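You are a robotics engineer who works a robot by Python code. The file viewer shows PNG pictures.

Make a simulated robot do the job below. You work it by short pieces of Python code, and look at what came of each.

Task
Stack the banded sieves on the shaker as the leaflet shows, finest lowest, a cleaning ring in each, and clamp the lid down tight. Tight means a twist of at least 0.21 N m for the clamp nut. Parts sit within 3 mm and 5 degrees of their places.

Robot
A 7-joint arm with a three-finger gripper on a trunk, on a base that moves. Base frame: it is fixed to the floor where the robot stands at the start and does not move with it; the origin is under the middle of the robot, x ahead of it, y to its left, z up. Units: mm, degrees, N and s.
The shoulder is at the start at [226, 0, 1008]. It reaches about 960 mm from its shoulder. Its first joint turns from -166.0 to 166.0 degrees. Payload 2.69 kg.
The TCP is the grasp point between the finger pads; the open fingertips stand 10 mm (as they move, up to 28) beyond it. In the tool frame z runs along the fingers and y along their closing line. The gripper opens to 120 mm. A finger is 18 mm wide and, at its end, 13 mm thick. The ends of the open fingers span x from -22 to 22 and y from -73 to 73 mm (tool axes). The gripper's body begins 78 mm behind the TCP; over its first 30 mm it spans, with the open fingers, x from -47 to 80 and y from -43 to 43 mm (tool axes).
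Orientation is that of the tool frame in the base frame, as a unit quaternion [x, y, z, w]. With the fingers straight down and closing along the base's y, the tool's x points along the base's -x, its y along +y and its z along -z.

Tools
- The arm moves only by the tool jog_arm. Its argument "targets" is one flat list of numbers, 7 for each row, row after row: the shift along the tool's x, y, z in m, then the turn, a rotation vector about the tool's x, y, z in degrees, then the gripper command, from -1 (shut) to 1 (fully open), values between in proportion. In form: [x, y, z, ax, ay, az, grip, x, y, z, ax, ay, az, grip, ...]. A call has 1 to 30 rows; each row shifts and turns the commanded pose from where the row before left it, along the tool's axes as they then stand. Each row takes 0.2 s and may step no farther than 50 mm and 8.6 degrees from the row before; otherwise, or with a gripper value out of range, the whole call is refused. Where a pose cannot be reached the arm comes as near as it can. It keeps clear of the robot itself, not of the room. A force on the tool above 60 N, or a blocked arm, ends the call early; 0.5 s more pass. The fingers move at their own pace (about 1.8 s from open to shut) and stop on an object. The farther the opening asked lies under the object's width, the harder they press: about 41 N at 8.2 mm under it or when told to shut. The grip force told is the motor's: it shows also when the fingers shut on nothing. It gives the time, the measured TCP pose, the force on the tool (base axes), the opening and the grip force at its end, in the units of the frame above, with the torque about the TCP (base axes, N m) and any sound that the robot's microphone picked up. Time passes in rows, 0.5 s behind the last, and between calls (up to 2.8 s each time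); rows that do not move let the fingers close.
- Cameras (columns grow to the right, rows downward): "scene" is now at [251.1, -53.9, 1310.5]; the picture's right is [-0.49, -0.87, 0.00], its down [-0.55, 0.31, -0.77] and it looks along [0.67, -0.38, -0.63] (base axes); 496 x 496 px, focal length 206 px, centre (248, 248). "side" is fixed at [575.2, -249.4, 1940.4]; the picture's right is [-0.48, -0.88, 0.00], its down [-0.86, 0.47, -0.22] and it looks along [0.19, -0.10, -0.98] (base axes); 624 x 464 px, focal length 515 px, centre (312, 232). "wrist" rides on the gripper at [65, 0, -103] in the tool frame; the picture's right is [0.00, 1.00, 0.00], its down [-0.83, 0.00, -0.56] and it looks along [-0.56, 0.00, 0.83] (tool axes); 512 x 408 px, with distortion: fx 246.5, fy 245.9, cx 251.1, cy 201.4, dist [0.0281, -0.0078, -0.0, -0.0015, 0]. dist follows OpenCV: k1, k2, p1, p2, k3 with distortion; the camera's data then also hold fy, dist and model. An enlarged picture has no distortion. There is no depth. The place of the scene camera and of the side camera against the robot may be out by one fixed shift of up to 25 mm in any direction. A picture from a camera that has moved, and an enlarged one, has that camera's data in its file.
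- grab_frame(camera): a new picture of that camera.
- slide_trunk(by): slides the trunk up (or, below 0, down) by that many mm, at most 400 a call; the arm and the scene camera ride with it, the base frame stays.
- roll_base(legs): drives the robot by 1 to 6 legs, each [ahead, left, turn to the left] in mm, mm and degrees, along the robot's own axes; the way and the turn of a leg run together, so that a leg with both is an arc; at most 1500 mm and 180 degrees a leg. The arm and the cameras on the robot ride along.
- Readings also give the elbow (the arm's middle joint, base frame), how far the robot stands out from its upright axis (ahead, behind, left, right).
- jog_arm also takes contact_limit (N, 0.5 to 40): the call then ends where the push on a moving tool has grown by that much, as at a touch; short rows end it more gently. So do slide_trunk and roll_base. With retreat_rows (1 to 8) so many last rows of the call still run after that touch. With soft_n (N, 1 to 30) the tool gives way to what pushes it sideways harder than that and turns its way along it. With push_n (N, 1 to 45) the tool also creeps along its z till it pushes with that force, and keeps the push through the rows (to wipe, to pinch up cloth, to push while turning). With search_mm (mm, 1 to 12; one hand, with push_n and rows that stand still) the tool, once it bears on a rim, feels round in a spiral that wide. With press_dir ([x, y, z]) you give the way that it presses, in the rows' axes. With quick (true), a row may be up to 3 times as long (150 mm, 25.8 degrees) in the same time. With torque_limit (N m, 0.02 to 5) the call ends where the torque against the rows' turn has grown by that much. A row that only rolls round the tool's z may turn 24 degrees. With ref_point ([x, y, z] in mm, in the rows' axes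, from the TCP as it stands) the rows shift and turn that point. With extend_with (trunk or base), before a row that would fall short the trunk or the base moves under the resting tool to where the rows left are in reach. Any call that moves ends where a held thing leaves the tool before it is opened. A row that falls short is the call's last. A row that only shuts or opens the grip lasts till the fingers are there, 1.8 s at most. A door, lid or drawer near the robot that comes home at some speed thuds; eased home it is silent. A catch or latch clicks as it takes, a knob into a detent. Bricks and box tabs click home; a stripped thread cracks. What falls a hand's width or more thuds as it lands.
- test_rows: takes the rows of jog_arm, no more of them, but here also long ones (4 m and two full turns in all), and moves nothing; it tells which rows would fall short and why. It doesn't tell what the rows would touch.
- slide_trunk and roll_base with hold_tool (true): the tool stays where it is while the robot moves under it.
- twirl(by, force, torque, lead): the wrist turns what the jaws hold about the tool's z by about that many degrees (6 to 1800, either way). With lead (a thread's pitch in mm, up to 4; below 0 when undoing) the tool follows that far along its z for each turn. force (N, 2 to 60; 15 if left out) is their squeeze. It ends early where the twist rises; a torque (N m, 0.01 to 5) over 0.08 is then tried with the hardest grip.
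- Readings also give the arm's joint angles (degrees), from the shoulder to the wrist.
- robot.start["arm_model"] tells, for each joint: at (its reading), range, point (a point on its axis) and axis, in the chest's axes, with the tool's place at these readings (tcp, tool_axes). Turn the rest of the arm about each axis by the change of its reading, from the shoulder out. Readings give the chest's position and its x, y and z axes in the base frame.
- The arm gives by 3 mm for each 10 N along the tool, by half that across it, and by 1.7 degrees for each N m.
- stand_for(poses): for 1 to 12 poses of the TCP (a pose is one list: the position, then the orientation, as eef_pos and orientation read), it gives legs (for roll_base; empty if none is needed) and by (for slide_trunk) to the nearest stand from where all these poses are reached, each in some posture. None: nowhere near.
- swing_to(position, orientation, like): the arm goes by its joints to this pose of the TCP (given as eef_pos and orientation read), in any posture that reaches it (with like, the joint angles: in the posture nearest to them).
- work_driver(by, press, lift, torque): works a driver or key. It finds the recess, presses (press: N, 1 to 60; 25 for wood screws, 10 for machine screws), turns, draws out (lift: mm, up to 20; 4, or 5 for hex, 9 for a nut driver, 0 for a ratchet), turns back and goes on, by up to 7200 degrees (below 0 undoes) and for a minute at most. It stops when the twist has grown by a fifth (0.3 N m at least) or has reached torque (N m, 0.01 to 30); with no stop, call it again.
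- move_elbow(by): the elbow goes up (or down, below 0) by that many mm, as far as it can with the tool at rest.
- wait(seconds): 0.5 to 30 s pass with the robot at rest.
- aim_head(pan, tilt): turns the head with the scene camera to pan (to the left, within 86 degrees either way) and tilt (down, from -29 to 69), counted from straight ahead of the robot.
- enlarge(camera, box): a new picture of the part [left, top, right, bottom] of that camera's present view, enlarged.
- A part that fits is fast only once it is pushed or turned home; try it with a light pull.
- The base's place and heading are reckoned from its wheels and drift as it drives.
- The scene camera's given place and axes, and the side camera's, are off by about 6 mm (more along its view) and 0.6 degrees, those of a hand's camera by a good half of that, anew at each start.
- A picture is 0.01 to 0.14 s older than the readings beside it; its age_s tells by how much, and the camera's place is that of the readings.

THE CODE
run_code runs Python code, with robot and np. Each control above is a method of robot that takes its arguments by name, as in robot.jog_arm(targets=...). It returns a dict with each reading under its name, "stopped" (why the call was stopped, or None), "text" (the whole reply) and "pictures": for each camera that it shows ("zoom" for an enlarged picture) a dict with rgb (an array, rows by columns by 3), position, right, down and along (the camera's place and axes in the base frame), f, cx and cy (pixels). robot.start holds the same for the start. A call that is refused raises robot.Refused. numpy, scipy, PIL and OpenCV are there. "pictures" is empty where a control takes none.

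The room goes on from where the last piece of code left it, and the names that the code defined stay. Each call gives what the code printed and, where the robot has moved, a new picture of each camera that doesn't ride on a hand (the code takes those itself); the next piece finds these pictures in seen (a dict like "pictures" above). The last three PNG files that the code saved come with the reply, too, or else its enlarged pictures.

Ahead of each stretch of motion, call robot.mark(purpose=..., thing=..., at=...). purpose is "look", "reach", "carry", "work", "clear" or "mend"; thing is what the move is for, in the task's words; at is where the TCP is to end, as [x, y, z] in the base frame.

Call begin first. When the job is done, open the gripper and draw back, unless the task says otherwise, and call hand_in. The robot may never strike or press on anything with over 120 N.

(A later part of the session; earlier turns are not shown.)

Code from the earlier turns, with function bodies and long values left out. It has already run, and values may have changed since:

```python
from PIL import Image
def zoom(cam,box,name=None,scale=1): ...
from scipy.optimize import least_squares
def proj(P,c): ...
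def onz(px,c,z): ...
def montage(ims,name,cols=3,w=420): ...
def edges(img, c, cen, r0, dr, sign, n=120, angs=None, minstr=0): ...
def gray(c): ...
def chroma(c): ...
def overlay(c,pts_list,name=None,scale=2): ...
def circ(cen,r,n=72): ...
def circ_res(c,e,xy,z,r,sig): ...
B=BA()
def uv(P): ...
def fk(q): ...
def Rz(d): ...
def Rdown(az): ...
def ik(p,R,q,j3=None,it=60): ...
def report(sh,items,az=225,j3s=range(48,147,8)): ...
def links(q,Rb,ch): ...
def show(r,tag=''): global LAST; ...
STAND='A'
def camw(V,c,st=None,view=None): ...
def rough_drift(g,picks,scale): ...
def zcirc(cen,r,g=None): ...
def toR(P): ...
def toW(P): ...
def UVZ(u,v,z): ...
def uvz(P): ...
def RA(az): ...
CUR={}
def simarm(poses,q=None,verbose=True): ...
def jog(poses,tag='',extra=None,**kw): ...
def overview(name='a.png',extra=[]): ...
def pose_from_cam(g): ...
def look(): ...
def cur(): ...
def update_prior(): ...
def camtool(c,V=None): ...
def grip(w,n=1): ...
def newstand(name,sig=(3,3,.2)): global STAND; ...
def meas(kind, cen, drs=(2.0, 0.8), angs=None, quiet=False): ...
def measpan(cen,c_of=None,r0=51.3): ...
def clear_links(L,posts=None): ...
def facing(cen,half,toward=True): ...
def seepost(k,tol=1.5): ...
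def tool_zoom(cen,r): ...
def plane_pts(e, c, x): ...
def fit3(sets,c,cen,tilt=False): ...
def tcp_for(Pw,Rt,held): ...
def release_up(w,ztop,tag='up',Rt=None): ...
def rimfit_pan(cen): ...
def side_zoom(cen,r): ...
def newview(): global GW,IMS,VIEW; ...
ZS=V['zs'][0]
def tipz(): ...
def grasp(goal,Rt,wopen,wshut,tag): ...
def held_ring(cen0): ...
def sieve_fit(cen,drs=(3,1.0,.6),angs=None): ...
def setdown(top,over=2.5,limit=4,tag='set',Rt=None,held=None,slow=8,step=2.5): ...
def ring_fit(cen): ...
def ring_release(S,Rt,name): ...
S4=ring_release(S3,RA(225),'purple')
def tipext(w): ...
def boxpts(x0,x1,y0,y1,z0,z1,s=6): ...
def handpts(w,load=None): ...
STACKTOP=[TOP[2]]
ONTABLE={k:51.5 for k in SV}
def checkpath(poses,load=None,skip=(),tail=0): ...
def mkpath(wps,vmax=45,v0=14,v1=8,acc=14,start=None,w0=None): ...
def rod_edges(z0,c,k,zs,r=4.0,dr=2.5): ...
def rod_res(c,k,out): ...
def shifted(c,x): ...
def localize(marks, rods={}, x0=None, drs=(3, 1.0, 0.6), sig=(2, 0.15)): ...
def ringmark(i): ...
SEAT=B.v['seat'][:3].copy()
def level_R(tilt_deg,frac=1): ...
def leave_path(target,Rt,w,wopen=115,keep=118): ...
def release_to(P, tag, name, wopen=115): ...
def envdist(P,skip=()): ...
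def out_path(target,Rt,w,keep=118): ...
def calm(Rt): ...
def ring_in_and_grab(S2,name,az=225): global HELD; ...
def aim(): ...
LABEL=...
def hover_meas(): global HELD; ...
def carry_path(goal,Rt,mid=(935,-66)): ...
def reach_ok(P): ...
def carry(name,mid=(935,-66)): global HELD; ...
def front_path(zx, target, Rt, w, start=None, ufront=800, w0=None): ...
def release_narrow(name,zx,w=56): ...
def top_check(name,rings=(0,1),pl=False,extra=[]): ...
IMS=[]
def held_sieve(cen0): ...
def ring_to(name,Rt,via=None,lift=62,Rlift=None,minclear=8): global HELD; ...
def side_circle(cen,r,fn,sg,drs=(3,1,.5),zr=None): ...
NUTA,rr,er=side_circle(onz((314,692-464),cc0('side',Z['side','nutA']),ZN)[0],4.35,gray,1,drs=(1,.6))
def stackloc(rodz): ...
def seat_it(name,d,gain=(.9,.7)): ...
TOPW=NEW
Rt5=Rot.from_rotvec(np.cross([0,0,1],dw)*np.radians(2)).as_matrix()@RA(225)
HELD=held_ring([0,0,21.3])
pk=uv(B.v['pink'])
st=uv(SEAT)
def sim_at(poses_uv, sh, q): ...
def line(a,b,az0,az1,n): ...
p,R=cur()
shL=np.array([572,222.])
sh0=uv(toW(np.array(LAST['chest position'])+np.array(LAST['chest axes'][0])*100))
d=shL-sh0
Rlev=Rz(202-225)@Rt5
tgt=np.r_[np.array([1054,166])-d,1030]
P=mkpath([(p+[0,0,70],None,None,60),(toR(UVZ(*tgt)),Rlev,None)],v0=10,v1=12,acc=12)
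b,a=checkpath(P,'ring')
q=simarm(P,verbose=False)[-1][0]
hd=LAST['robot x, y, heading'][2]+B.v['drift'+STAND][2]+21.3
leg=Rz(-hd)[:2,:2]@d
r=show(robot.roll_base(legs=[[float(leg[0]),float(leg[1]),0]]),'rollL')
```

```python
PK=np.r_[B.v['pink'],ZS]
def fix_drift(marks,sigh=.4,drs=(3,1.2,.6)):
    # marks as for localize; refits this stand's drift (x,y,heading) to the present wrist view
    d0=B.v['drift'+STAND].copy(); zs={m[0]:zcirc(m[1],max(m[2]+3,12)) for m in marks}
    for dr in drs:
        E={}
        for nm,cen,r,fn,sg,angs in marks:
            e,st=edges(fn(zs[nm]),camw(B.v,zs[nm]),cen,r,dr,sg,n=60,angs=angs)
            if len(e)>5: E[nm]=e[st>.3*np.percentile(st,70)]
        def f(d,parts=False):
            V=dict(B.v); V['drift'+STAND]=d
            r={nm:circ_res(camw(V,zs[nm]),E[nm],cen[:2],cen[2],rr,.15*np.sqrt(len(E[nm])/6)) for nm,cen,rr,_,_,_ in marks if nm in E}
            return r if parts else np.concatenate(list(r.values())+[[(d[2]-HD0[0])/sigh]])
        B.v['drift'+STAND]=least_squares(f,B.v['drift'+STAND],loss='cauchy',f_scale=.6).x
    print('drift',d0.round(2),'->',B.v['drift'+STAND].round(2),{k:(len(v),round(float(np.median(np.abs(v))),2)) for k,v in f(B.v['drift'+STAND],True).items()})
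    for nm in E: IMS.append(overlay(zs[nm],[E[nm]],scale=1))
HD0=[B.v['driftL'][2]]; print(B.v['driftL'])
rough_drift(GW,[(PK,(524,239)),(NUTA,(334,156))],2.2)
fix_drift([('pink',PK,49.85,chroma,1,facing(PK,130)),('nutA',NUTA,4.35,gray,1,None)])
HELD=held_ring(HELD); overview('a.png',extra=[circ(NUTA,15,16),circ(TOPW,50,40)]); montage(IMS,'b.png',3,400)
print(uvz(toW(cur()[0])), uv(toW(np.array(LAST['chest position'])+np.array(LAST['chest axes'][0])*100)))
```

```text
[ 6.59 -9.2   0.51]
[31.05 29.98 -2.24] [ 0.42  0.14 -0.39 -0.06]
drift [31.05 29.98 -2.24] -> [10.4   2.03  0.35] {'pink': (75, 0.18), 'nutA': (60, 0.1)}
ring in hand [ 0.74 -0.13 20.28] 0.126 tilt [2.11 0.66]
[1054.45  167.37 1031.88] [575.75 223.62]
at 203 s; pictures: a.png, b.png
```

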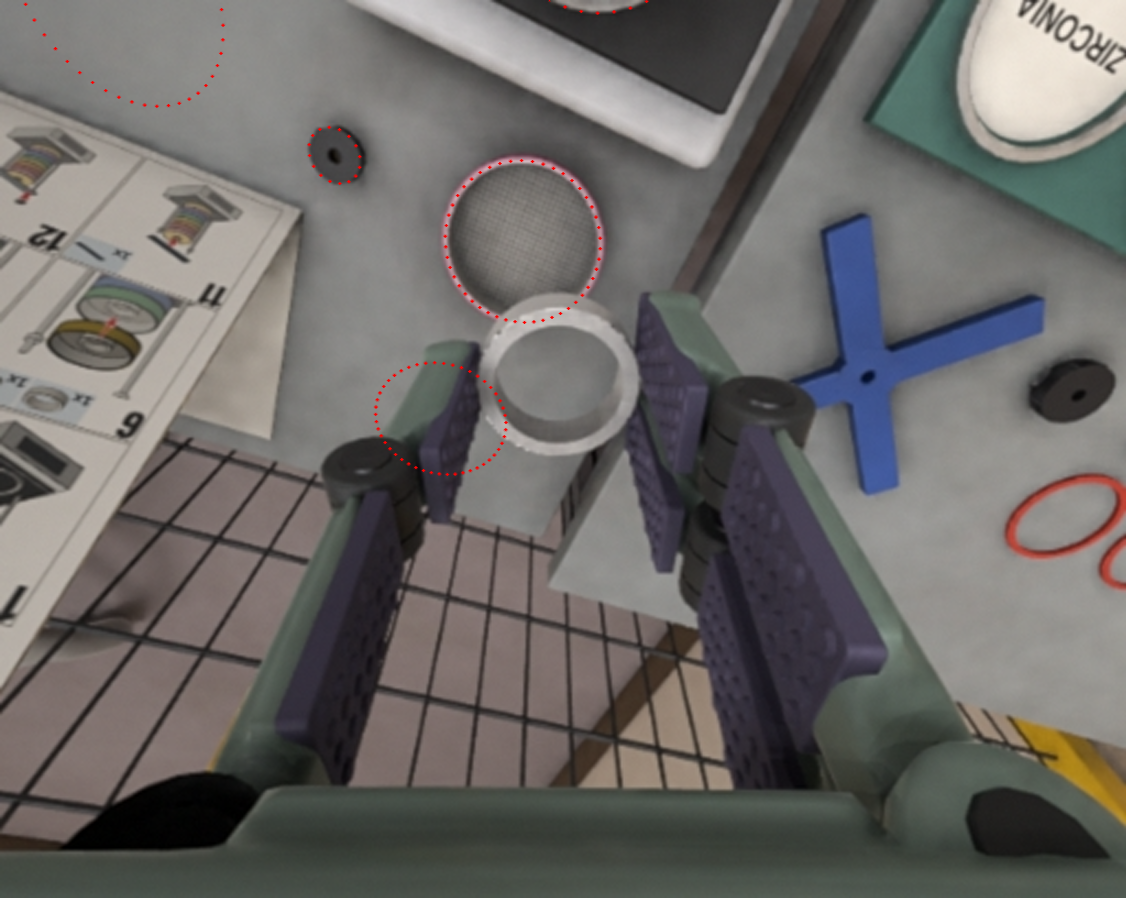

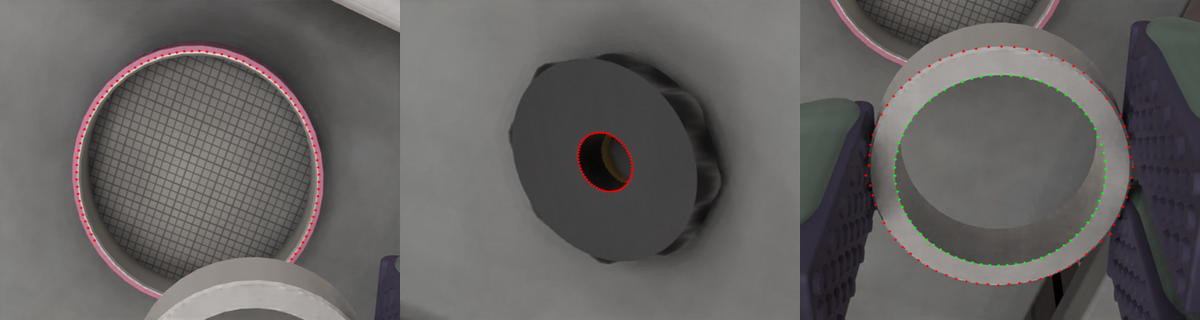

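```python
Rlev=Rz(200-225+.16)@Rt5
p,R=cur(); g=tcp_for(PK+[0,0,20],Rlev,HELD)
P=mkpath([(g+[0,0,60],Rlev,None,(120,30)),(g,Rlev,None)],v0=12,v1=7,acc=12); b,a=checkpath(P,'ring',skip=('pink',)); assert a>35 and reach_ok(P) and min(v[0] for v in b.values())>15
robot.mark(purpose='carry',thing='cleaning ring',at=tcp_for(PK+[0,0,-12],Rlev,HELD).round(1).tolist())
r=jog(P,'ringToPink',extra=grip(CUR['w'])); look(); HELD=held_ring(HELD); S2=sieve_fit(PK)
p,R=cur(); print('ring - sieve',toW(p+R@HELD)-S2); montage(IMS+[GW['rgb']],'a.png',3,420)
```

```text
clear {'stack': (35, 4)} arm 69 rows 10
ringToPink stop: None | t 205.7 tcp [1052.6 -252.7  805.3] uv [1072.49  146.92] az 199.5 tilt [-1.82  1.06] 
  F [-0.2, -0.8, -0.5] T [0.03, 0.0, 0.0] w 38.8 gf 14.2 
  q [-41.9, 101.4, 95.3, 99.3, 77.8, 84.4, 104.2] elbow [856. 427.] 1080.3 chest [513.6, 32.9, 1010.4] base [394.4, 79.8, -21.2]
  err [-0.1 -1.2 -1.4] [ 0.18  0.02 -0.18] rows 11 armclear 69
  >> joints allow a turn about the tool's z of: [70.0, -280.0]
mount [  64.06    0.58 -103.39] [  63.87   -0.4  -102.79] [-0.14 -0.2   0.02]
ring in hand [ 0.69 -0.19 20.28] 0.148 tilt [2.29 0.78]
sieve off [-0.6  -0.75  0.57] n 91 err 0.052
ring - sieve [ 0.14 -0.24 18.92]
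at 206 s; pictures: scene, side, a.png
```

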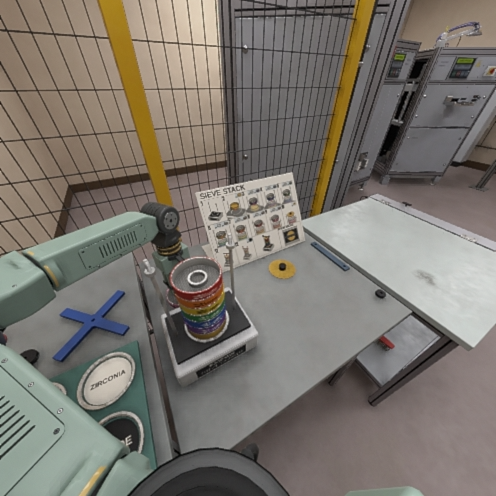

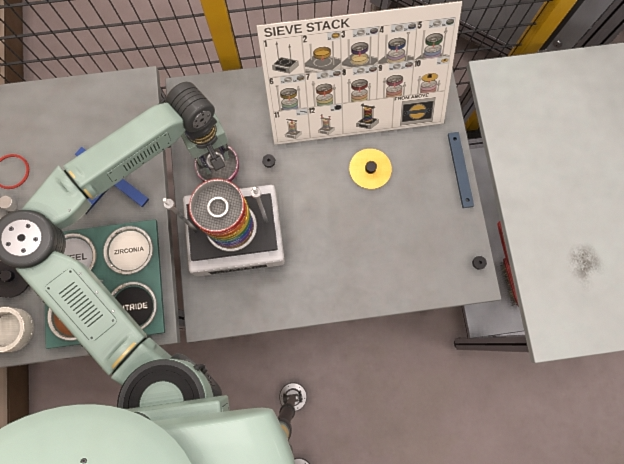

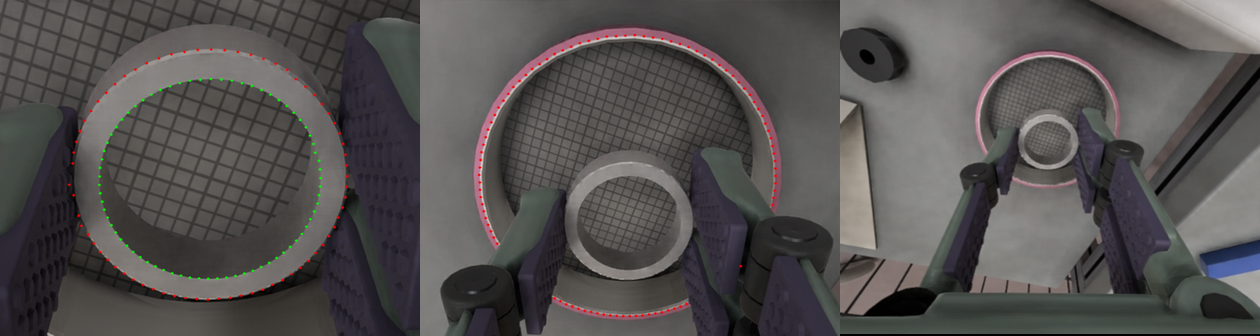

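```python
r=setdown(S2+[0,0,-12],over=2.5,limit=2.5,Rt=calm(Rlev),tag='ringDown',slow=5)
H2=held_ring(HELD); p,R=cur(); S3=sieve_fit(S2); d=toW(p+R@H2)-S3; print('ring - sieve',d)
assert np.hypot(*d[:2])<1.8 and d[2]<-10, 'ring off'
S4=ring_release(S3,RA(200)@Rlev.T@calm(Rlev),'pink 315 um')
p,R=cur(); print('sieve in tool',R.T@(toR(S4)-p))
P=mkpath([(toR(S4-[0,0,2.5]),calm(RA(200)),120)],vmax=14,v0=9,v1=5,acc=6); checkpath(P,skip=('pink',))
montage(IMS+[GW['rgb']],'a.png',3,420)
```

```text
ringDown stop: stopped in row 9: the force on the tool changed by as much as was asked; the commanded pose now lies on the row's line, as far along as the tool got | t 207.9 tcp [1053.3 -252.2  778.3] uv [1072.96  147.64] az 199.5 tilt [-1.82  1.06] 
  F [-0.2, -0.6, 0.7] T [-0.01, -0.04, 0.01] w 38.8 gf 13.5 
  q [-41.5, 99.4, 97.7, 99.5, 80.3, 82.3, 103.8] elbow [854. 424.] 1063.3 chest [513.4, 33.0, 1010.4] base [394.4, 79.8, -21.2]
  err [ 1.2 -0.1  5.5] [ 0.13 -0.05 -0.11] rows 9 armclear 68
  >> joints allow a turn about the tool's z of: [70.0, -280.0]
  >> stopped in row 9: the force on the tool changed by as much as was asked; the commanded pose now lies on the row's line, as far along as the tool got
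mount [  65.31    0.61 -101.85] [  64.39    0.49 -102.52] [-0.1  -0.07 -0.01]
held - target [-0.15  0.39  2.57]
ring in hand [ 0.73 -0.09 20.46] 0.135 tilt [1.99 0.57]
sieve off [-0.45  0.84  0.22] n 90 err 0.05
ring - sieve [ 0.26 -0.35 -9.83]
Traceback (most recent call last):
  File "code109", line 3, in <module>
    assert np.hypot(*d[:2])<1.8 and d[2]<-10, 'ring off'
           ^^^^^^^^^^^^^^^^^^^^^^^^^^^^^^^^^
AssertionError: ring off
at 208 s; pictures: scene, side, 594_zoom.png, 595_zoom.png
```

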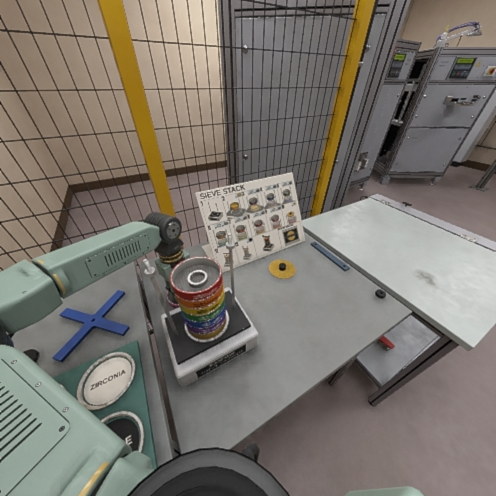

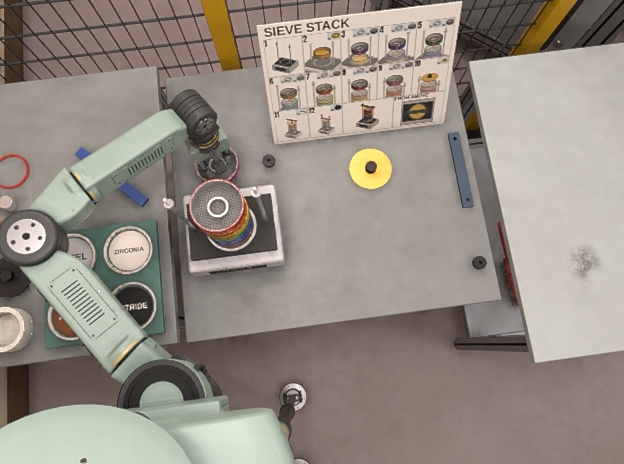

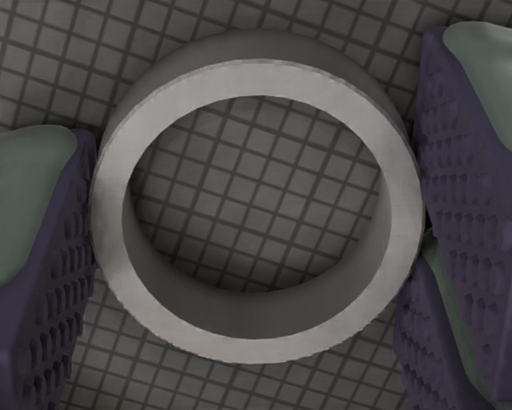

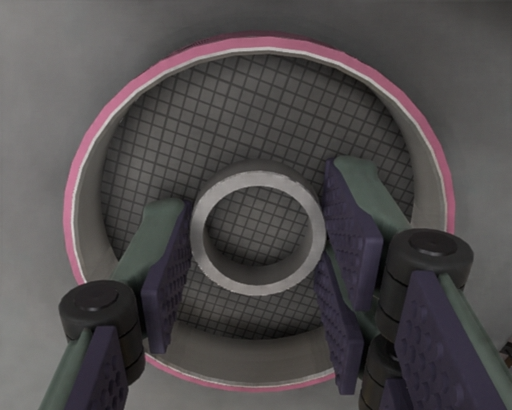

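```python
S4=ring_release(S3,RA(200)@Rlev.T@calm(Rlev),'pink 315 um')
p,R=cur(); print('sieve in tool',R.T@(toR(S4)-p))
P=mkpath([(toR(S4-[0,0,2.5]),calm(RA(200)),120)],vmax=14,v0=9,v1=5,acc=6); checkpath(P,skip=('pink',))
montage(IMS+[GW['rgb']],'a.png',3,420)
```

```text
release stop: None | t 210.1 tcp [1051.8 -250.4  801.2] uv [1070.91  148.77] az 199.2 tilt [-0.11  0.12] 
  F [-0.2, -0.4, -0.3] T [-0.03, -0.01, 0.0] w 119.3 gf 0.1 
  q [-43.0, 101.3, 95.5, 101.7, 79.8, 82.5, 102.9] elbow [852. 430.] 1076.0 chest [513.4, 33.0, 1010.4] base [394.4, 79.8, -21.2]
mount [  64.21   -0.8  -102.27] [  62.66   -0.32 -102.49] [-0.08 -0.11  0.24]
sieve off [ 1.25 -0.7  -0.7 ] n 120 err 0.051
ring - sieve [  0.44  -0.17 -10.66]
sieve in tool [-0.2  -0.76 34.52]
clear {'shaker': (34, 4), 'stack': (38, 0), 'lefttable': (31, 2)} arm 63 rows 5
at 210 s; pictures: scene, side, a.png
```

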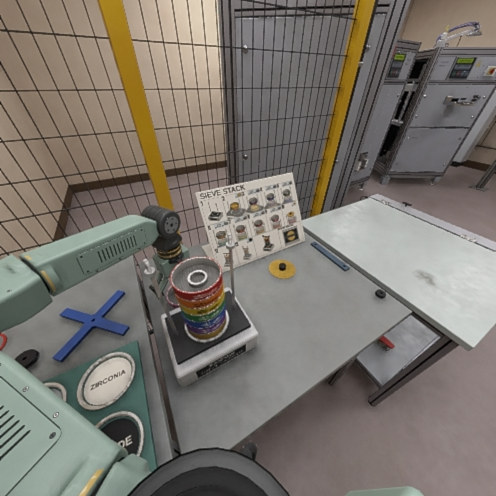

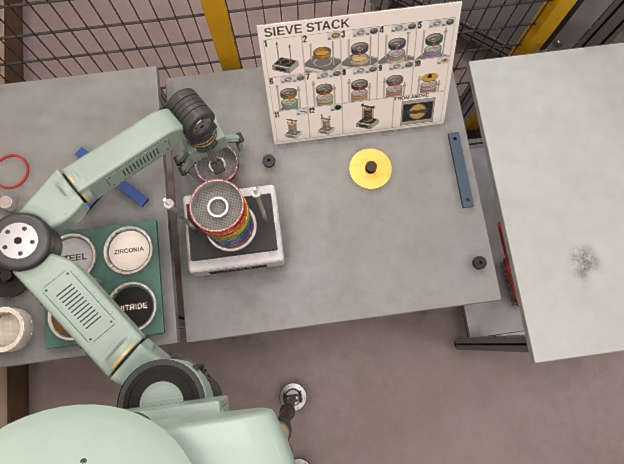

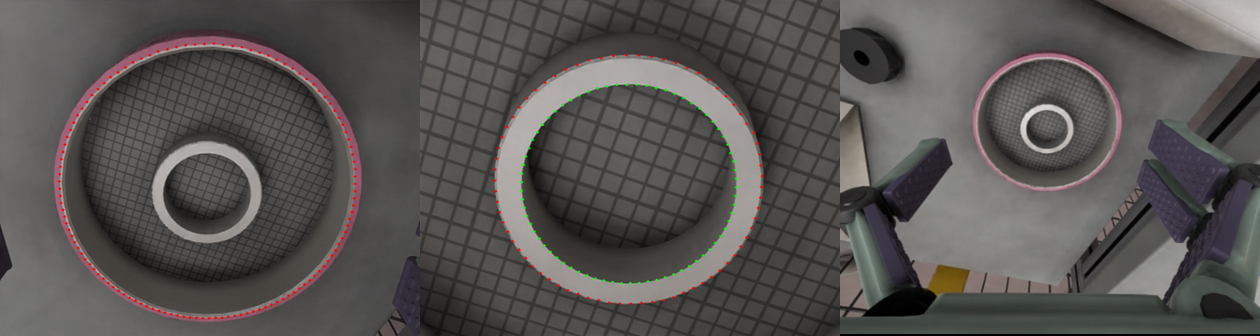

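```python
r=grasp(toR(S4-[0,0,2.5]),calm(RA(200)),120,97.5,'grabpink'); assert 99<r['width']<104
HELD=held_sieve([0,0,-2.5]); H2=held_ring(HELD+[0,0,11.5]); print('ring - sieve in hand',H2-HELD); ONTABLE.pop('pink',None); montage(IMS+[GW['rgb']],'a.png',3,420)
STACKTOP[0]=TOPW[2]; STACKERR=np.zeros(3)
p,R=cur(); goal=tcp_for(aim()+[0,0,13],RA(225),HELD); print(uvz(toW(goal)))
for zh,um in ((1108,1045),(1095,1040),(1085,1040)):
    P=mkpath([(p+[0,0,70],None,None,40),(toR(UVZ(um,150,zh+3)),RA(222),None,(110,45),32),(np.r_[goal[:2],zh+3],RA(225),None,(14,22),13),(goal,RA(225),None)],v0=10,v1=6,vmax=46,acc=13)
    b,a=checkpath(P,'sieve'); print(zh,reach_ok(P))
```

```text
grabpink stop: None | t 212.6 tcp [1051.  -251.   761.7] uv [1070.38  147.92] az 199.9 tilt [-0.11  0.12] 
  F [0.4, 1.0, 0.0] T [-0.01, 0.04, 0.0] w 101.6 gf 16.0 
  q [-42.3, 98.7, 98.8, 101.6, 83.0, 79.8, 101.9] elbow [856. 431.] 1058.5 chest [513.4, 33.0, 1010.4] base [394.4, 79.8, -21.2]
  err [-0.5  0.9 -2.3] [0.08 0.05 0.36] rows 7 armclear 64
  >> mean force: [-0.2, 0.13, 0.01]
  >> joints allow a turn about the tool's z of: [70.0, -280.0]
mount [  63.2    -1.01 -104.47] [  63.04   -0.36 -102.12] [-0.   -0.18  0.04]
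cam-tcp err [-0.04 -0.18 -0.39]
sieve in hand [ 0.02 -0.25 -3.13] 0.042 120 tilt [0.2 0.1]
ring in hand [-0.43 -0.68  7.57] 0.083 tilt [0.43 0.07]
ring - sieve in hand [-0.44 -0.43 10.7 ]
[ 909.01  132.01 1031.65]
clear {'post': (18, 18), 'shaker': (30, 2), 'stack': (8, 18)} arm 64 rows 19
1108 True
clear {'post': (16, 12), 'shaker': (30, 3), 'stack': (8, 17)} arm 64 rows 18
1095 True
clear {'post': (9, 11), 'shaker': (30, 3), 'stack': (8, 16)} arm 64 rows 17
1085 True
at 213 s; pictures: scene, side, a.png
```

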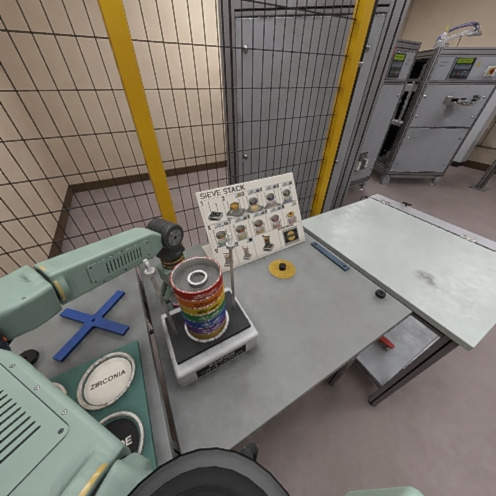

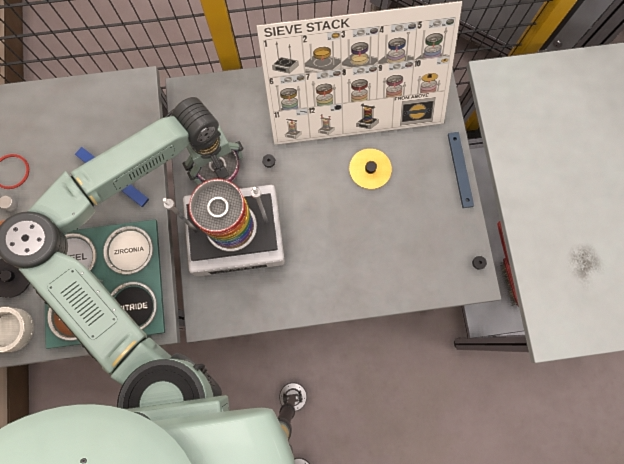

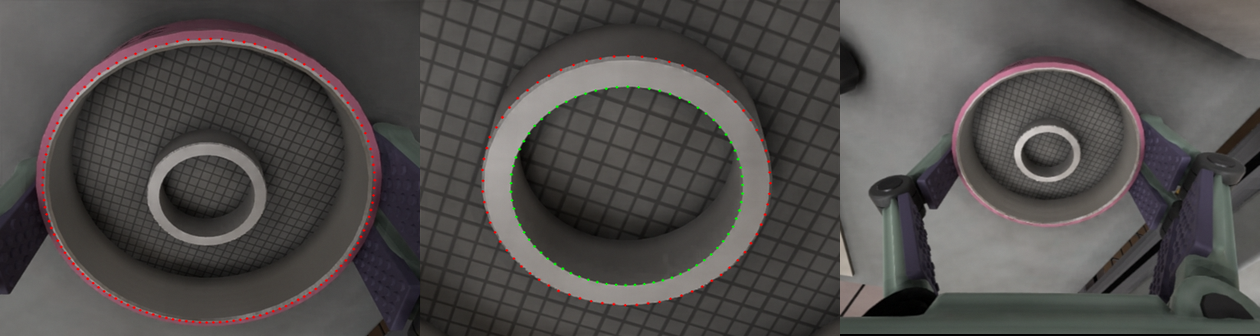

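```python
zh=1098; p,R=cur()
P=mkpath([(p+[0,0,70],None,None,40),(toR(UVZ(1042,150,zh+3)),RA(222),None,(110,45),32),(np.r_[goal[:2],zh+3],RA(225),None,(14,22),13),(goal,RA(225),None)],v0=10,v1=6,vmax=46,acc=13)
b,a=checkpath(P,'sieve'); assert reach_ok(P) and b['post'][0]>=15
robot.mark(purpose='carry',thing=LABEL['pink'],at=(goal-[0,0,13]).round(1).tolist())
r=jog(P,'carrypink',extra=grip(CUR['w'])); look(); overview('b.png',extra=[circ(NUTA,15,16),circ([*B.v['pL'],B.v['pz'][0]],3,8),circ([*B.v['pR'],B.v['pz'][0]],3,8)])
d=hover_meas(); montage(IMS,'a.png',3,420)
```

```text
clear {'post': (18, 17), 'shaker': (30, 3), 'stack': (8, 17)} arm 64 rows 18
carrypink stop: None | t 216.7 tcp [ 881.6 -210.9 1031.2] uv [897.99 123.75] az 224.3 tilt [0.22 0.05] 
  F [0.3, 0.8, -1.9] T [-0.04, 0.0, 0.02] w 101.6 gf 16.2 
  q [-54.5, 116.5, 61.2, 118.6, 52.9, 99.6, 61.5] elbow [773. 454.] 1186.9 chest [513.5, 32.9, 1010.3] base [394.4, 79.8, -21.2]
  err [-1.1  1.3 -0.5] [ 0.05 -0.22 -0.39] rows 19 armclear 143
  >> joints allow a turn about the tool's z of: [120.0, -230.0]
mount [  62.47   -0.06 -102.15] [  62.08   -0.74 -102.16] [ 0.03 -0.12 -0.11]
sieve in hand [-0.01 -0.22 -3.07] 0.036 120 tilt [0.21 0.13]
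ring in hand [-0.65 -0.89  7.5 ] 0.08 tilt [0.2  0.07]
ring - sieve in hand [-0.64 -0.67 10.57]
view error [-0.93  0.66  0.7   0.05  0.04 -0.02] {'seat': (80, -0.02), 'nutA': (60, 0.0), 'pR': (25, -0.01, 7.8), 'pL': (4, -0.02, 7.88)}
held - target [-0.81  2.44 12.87]
at 217 s; pictures: scene, side, b.png, a.png
```

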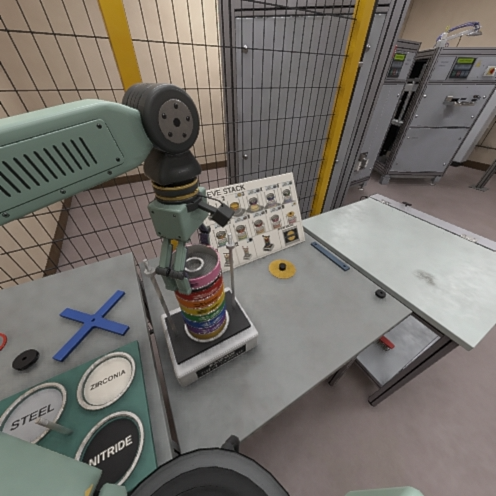

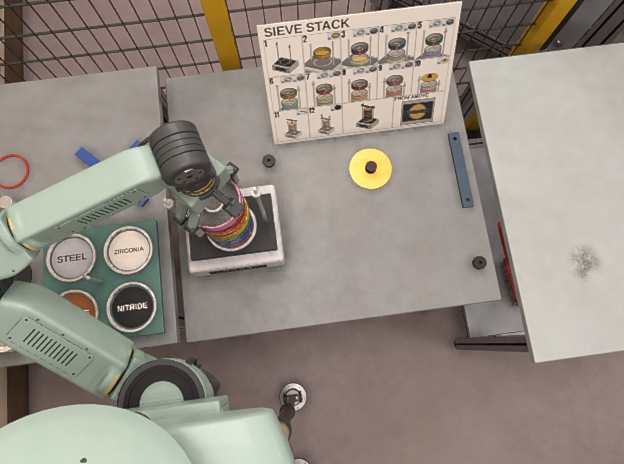

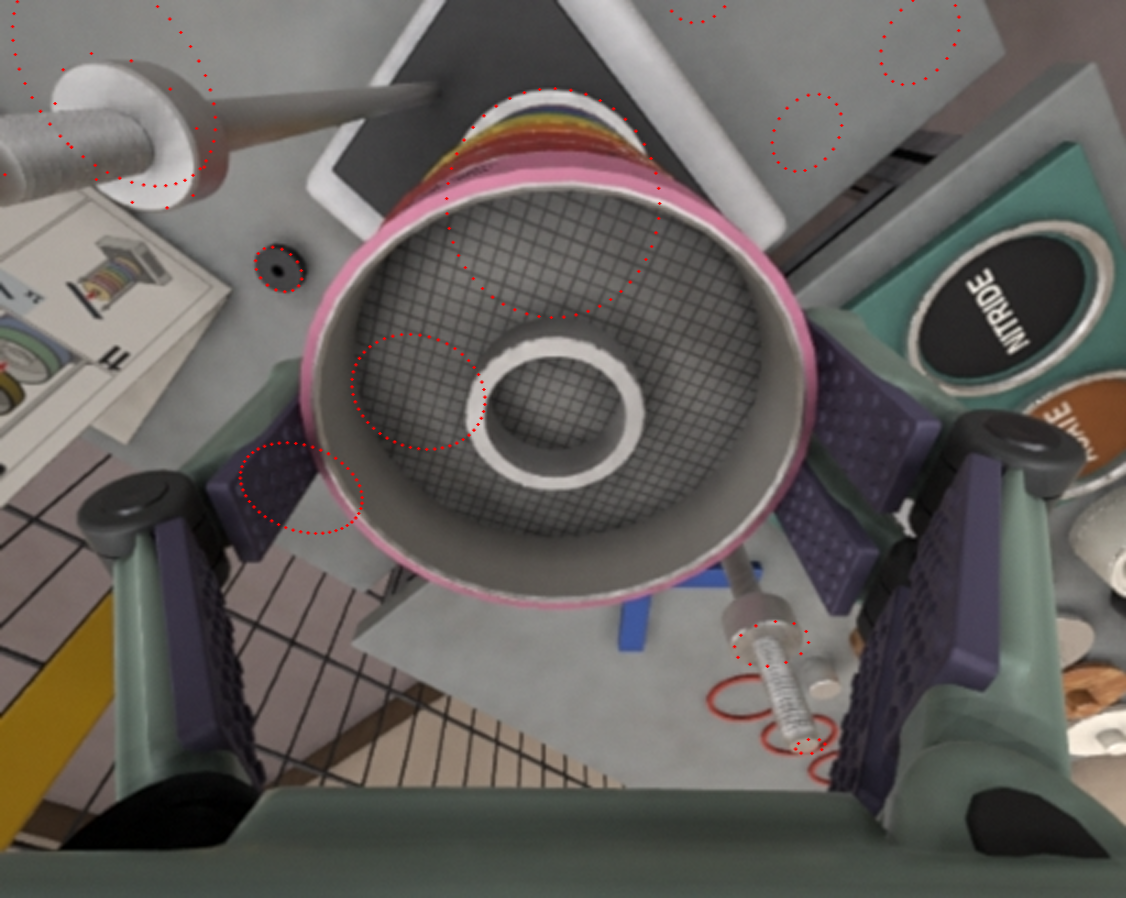

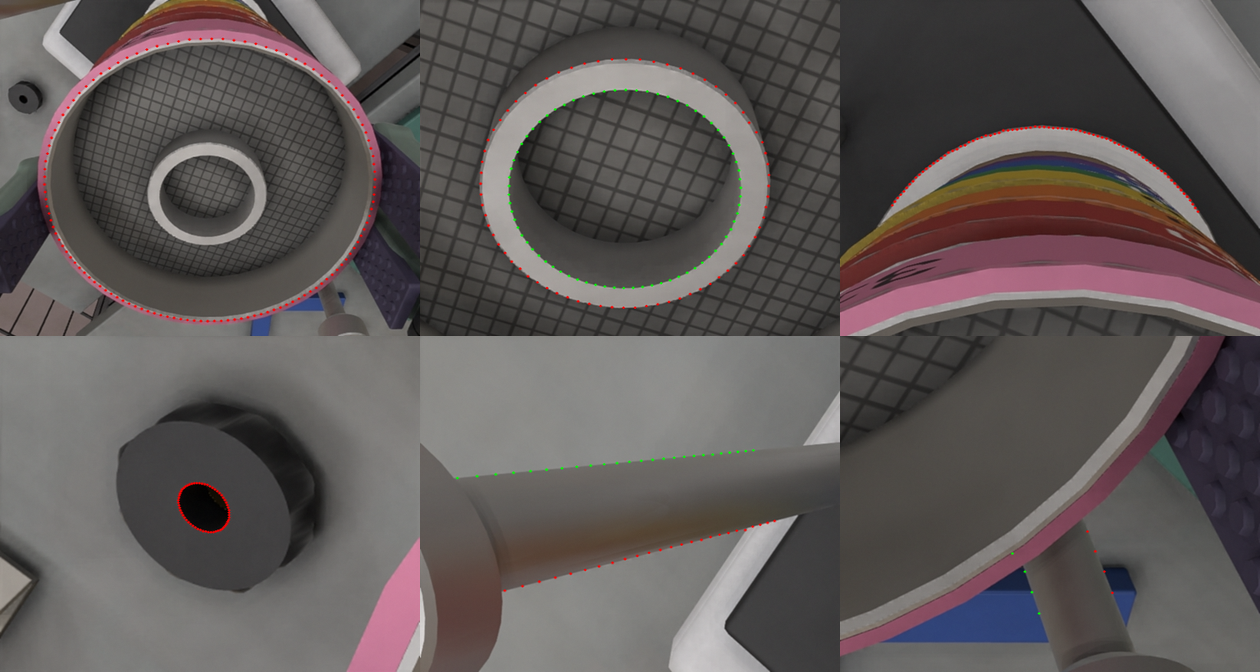

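```python
d=seat_it('pink',d); montage(IMS,'a.png',3,420)
```

```text
seatpink stop: stopped in row 6: the force on the tool changed by as much as was asked; the commanded pose now lies on the row's line, as far along as the tool got | t 218.5 tcp [ 882.9 -212.3 1020. ] uv [899.71 122.92] az 224.3 tilt [0.09 0.14] 
  F [-0.3, -0.3, 0.6] T [0.04, 0.05, 0.02] w 101.6 gf 16.1 
  q [-52.4, 112.7, 61.2, 119.7, 55.6, 101.4, 58.9] elbow [787. 456.] 1161.4 chest [514.0, 31.2, 1009.7] base [394.4, 79.8, -21.2]
  err [ 0.3 -0.8  4.3] [ 0.02 -0.06  0.1 ] rows 6 armclear 125
  >> joints allow a turn about the tool's z of: [120.0, -230.0]
  >> stopped in row 6: the force on the tool changed by as much as was asked; the commanded pose now lies on the row's line, as far along as the tool got
mount [  64.93   -0.37 -101.05] [  63.23    0.61 -102.39] [ 0.02 -0.08 -0.18]
held - target [-0.44 -1.72 -0.04]
sieve in hand [-0.12 -0.25 -3.13] 0.046 120 tilt [-0.08  0.11]
ring in hand [-0.79 -0.9   7.62] 0.079 tilt [-0.11  0.14]
ring - sieve in hand [-0.67 -0.65 10.75]
view error [-0.42  1.31  0.43  0.   -0.    0.03] {'seat': (80, -0.0), 'nutA': (60, 0.02), 'pR': (25, -0.0, 7.8), 'pL': (8, -0.0, 7.85)}
held - target [-0.84  0.37  0.45]
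at 218 s; pictures: scene, side, a.png
```

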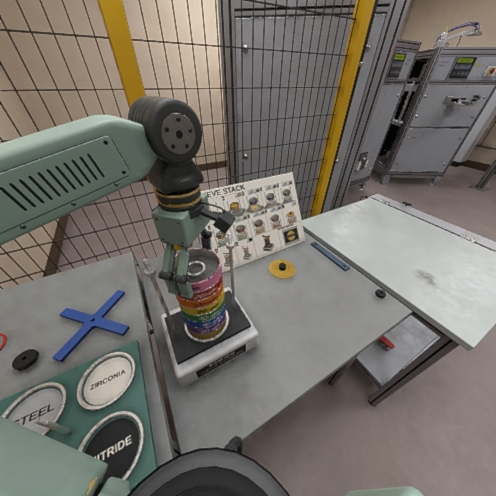

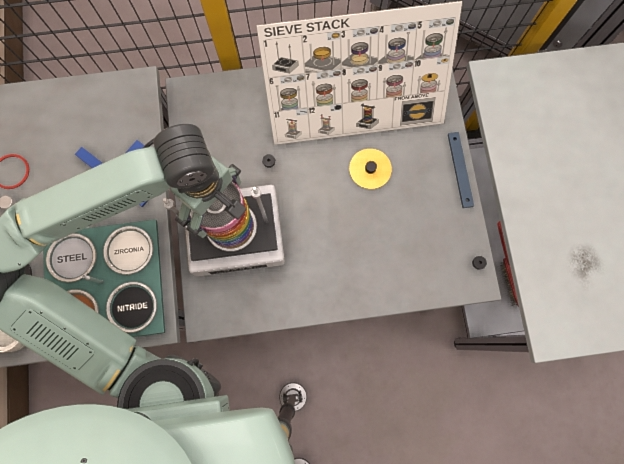

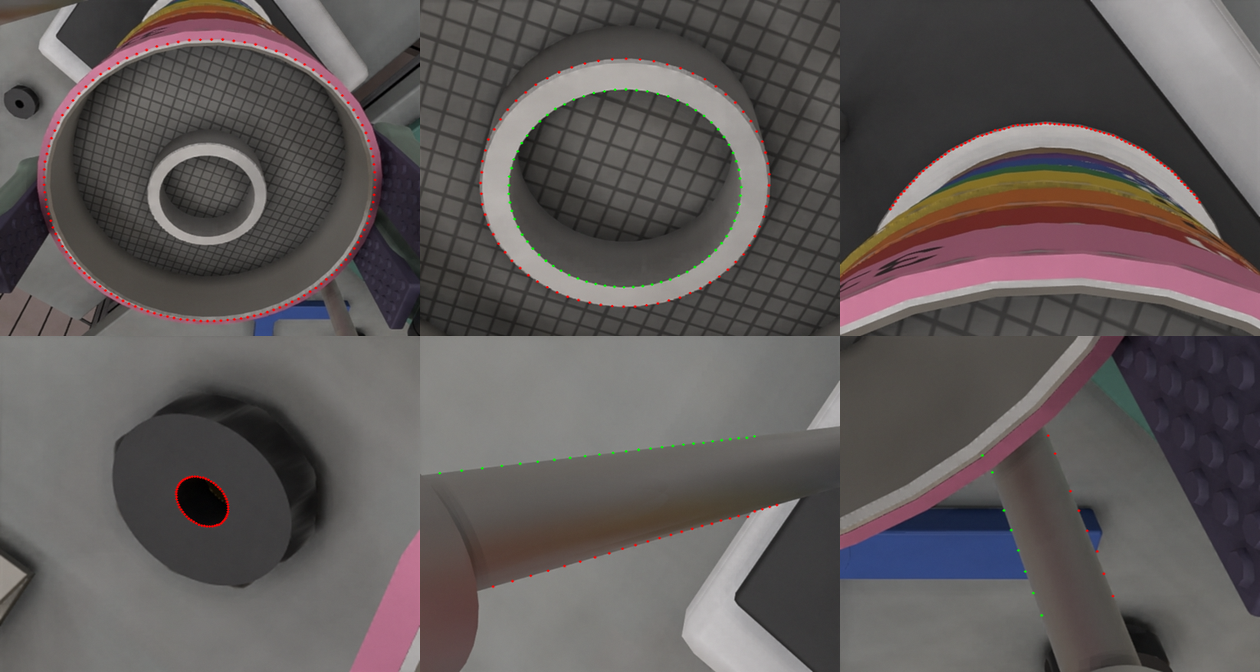

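```python
p,R=cur(); robot.mark(purpose='clear',thing=LABEL['pink'],at=np.r_[p[:2],1112].round(1).tolist())
P=mkpath([(np.r_[p[:2],1112],R,115)],v0=8,v1=14,w0=115); checkpath(P,skip=('stack',)); assert reach_ok(P)
release_up(115,1112,'uppink'); look()
ex=[('nutA',NUTA,4.35,gray,1,None),('pRtop',np.r_[B.v['pR'],B.v['pz'][0]],3.02,gray,-1,None)]
res=top_check('pink',rings=(),extra=ex); print(res); montage(IMS+[GW['rgb']],'a.png',3,420)
```

```text
clear {'post': (24, 0)} arm 126 rows 5
uppink stop: None | t 220.4 tcp [ 882.  -212.2 1112. ] uv [898.83 122.68] az 224.1 tilt [0.09 0.14] 
  F [-0.2, 0.5, -0.3] T [0.02, -0.04, 0.0] w 114.8 gf 0.1 
  q [-50.3, 118.9, 54.1, 107.6, 49.2, 110.3, 61.4] elbow [784. 431.] 1201.5 chest [514.0, 31.2, 1009.7] base [394.4, 79.8, -21.2]
mount [  63.88   -0.07 -102.15] [  62.68    1.1  -102.57] [-0.   -0.07 -0.08]
view error [-0.32  1.54  0.45 -0.04 -0.02  0.01] {'seat': (80, -0.0), 'nutA': (60, 0.0), 'pRtop': (60, -0.05), 'pR': (21, -0.02, 7.9)}
pink top - seat [ -1.07   0.92 200.63] expected z 201.0 tilt [0.18 0.02] n 120 | ring - seat [ -0.19   0.58 190.42]
(array([ 894.  , -206.88, 1021.78]), np.float64(-0.3670513935892359), np.float64(0.18523396333095657))
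at 220 s; pictures: scene, side, a.png
```

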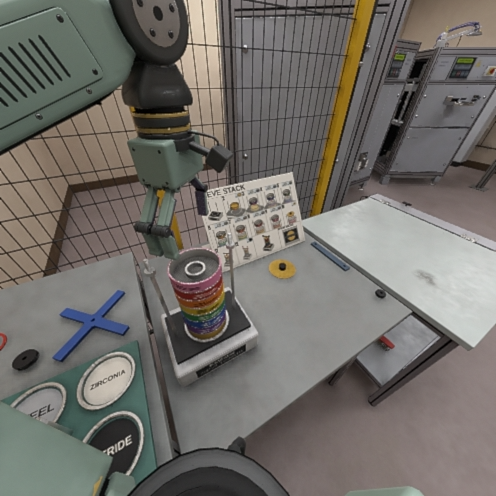

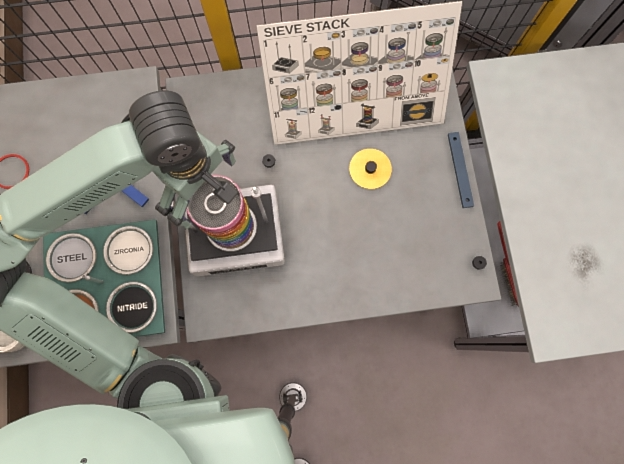

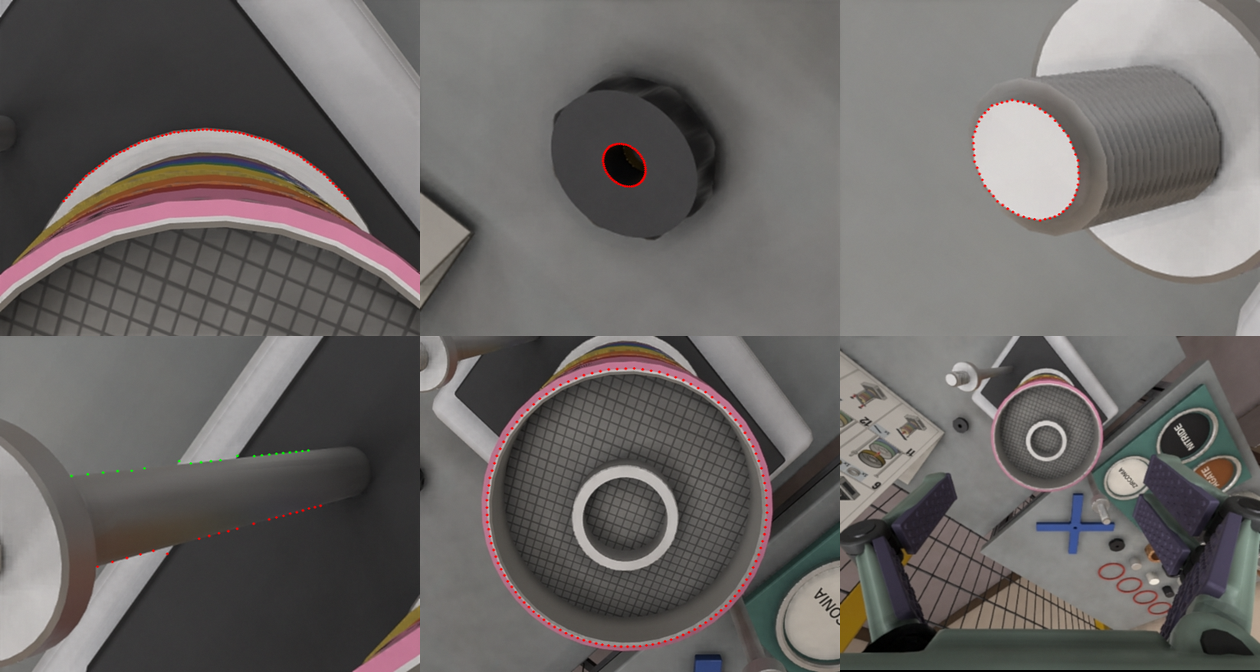

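```python
TOPW=res[0]; STACKTOP[0]=TOPW[2]
x=CUR['x']; cen=np.r_[B.v['pR'],B.v['pz'][1]+8]; z0=zcirc(cen,20); c=shifted(camw(B.v,z0),x)
# collar top: fit z and r with the axis known
cen=np.r_[B.v['pR'],B.v['pz'][1]]; r0=9.0
for dr in (2.5,1,.5):
    e,st=edges(gray(z0),c,cen,r0,dr,-1,n=90); e=e[st>.3*np.percentile(st,70)]
    s=least_squares(lambda y:np.linalg.norm(onz(e,c,y[0])[:,:2]-cen[:2],axis=1)-y[1],[cen[2],r0],loss='cauchy',f_scale=.1); cen[2],r0=s.x
print('collar top z, r',s.x,np.median(np.abs(s.fun)))
overlay(z0,[e,proj(circ(cen,r0,40),c),proj(circ(np.r_[cen[:2],B.v['pz'][0]],3.02,20),c)],'a.png',2)
z1=zoom('scene',[140,230,270,360]); Image.fromarray(z1['rgb']).resize((900,900),Image.LANCZOS).save('b.png')
z2=zoom('side',[360,70,455,140]); z3=zoom('side',[275,85,370,155]); z4=zoom('side',[400,45,460,90]); montage([z3['rgb'],z2['rgb'],z4['rgb']],'c.png',2,624)
```

```text
collar top z, r [1043.08    8.54] 0.0016885130359174383
at 220 s; pictures: a.png, b.png, c.png
```

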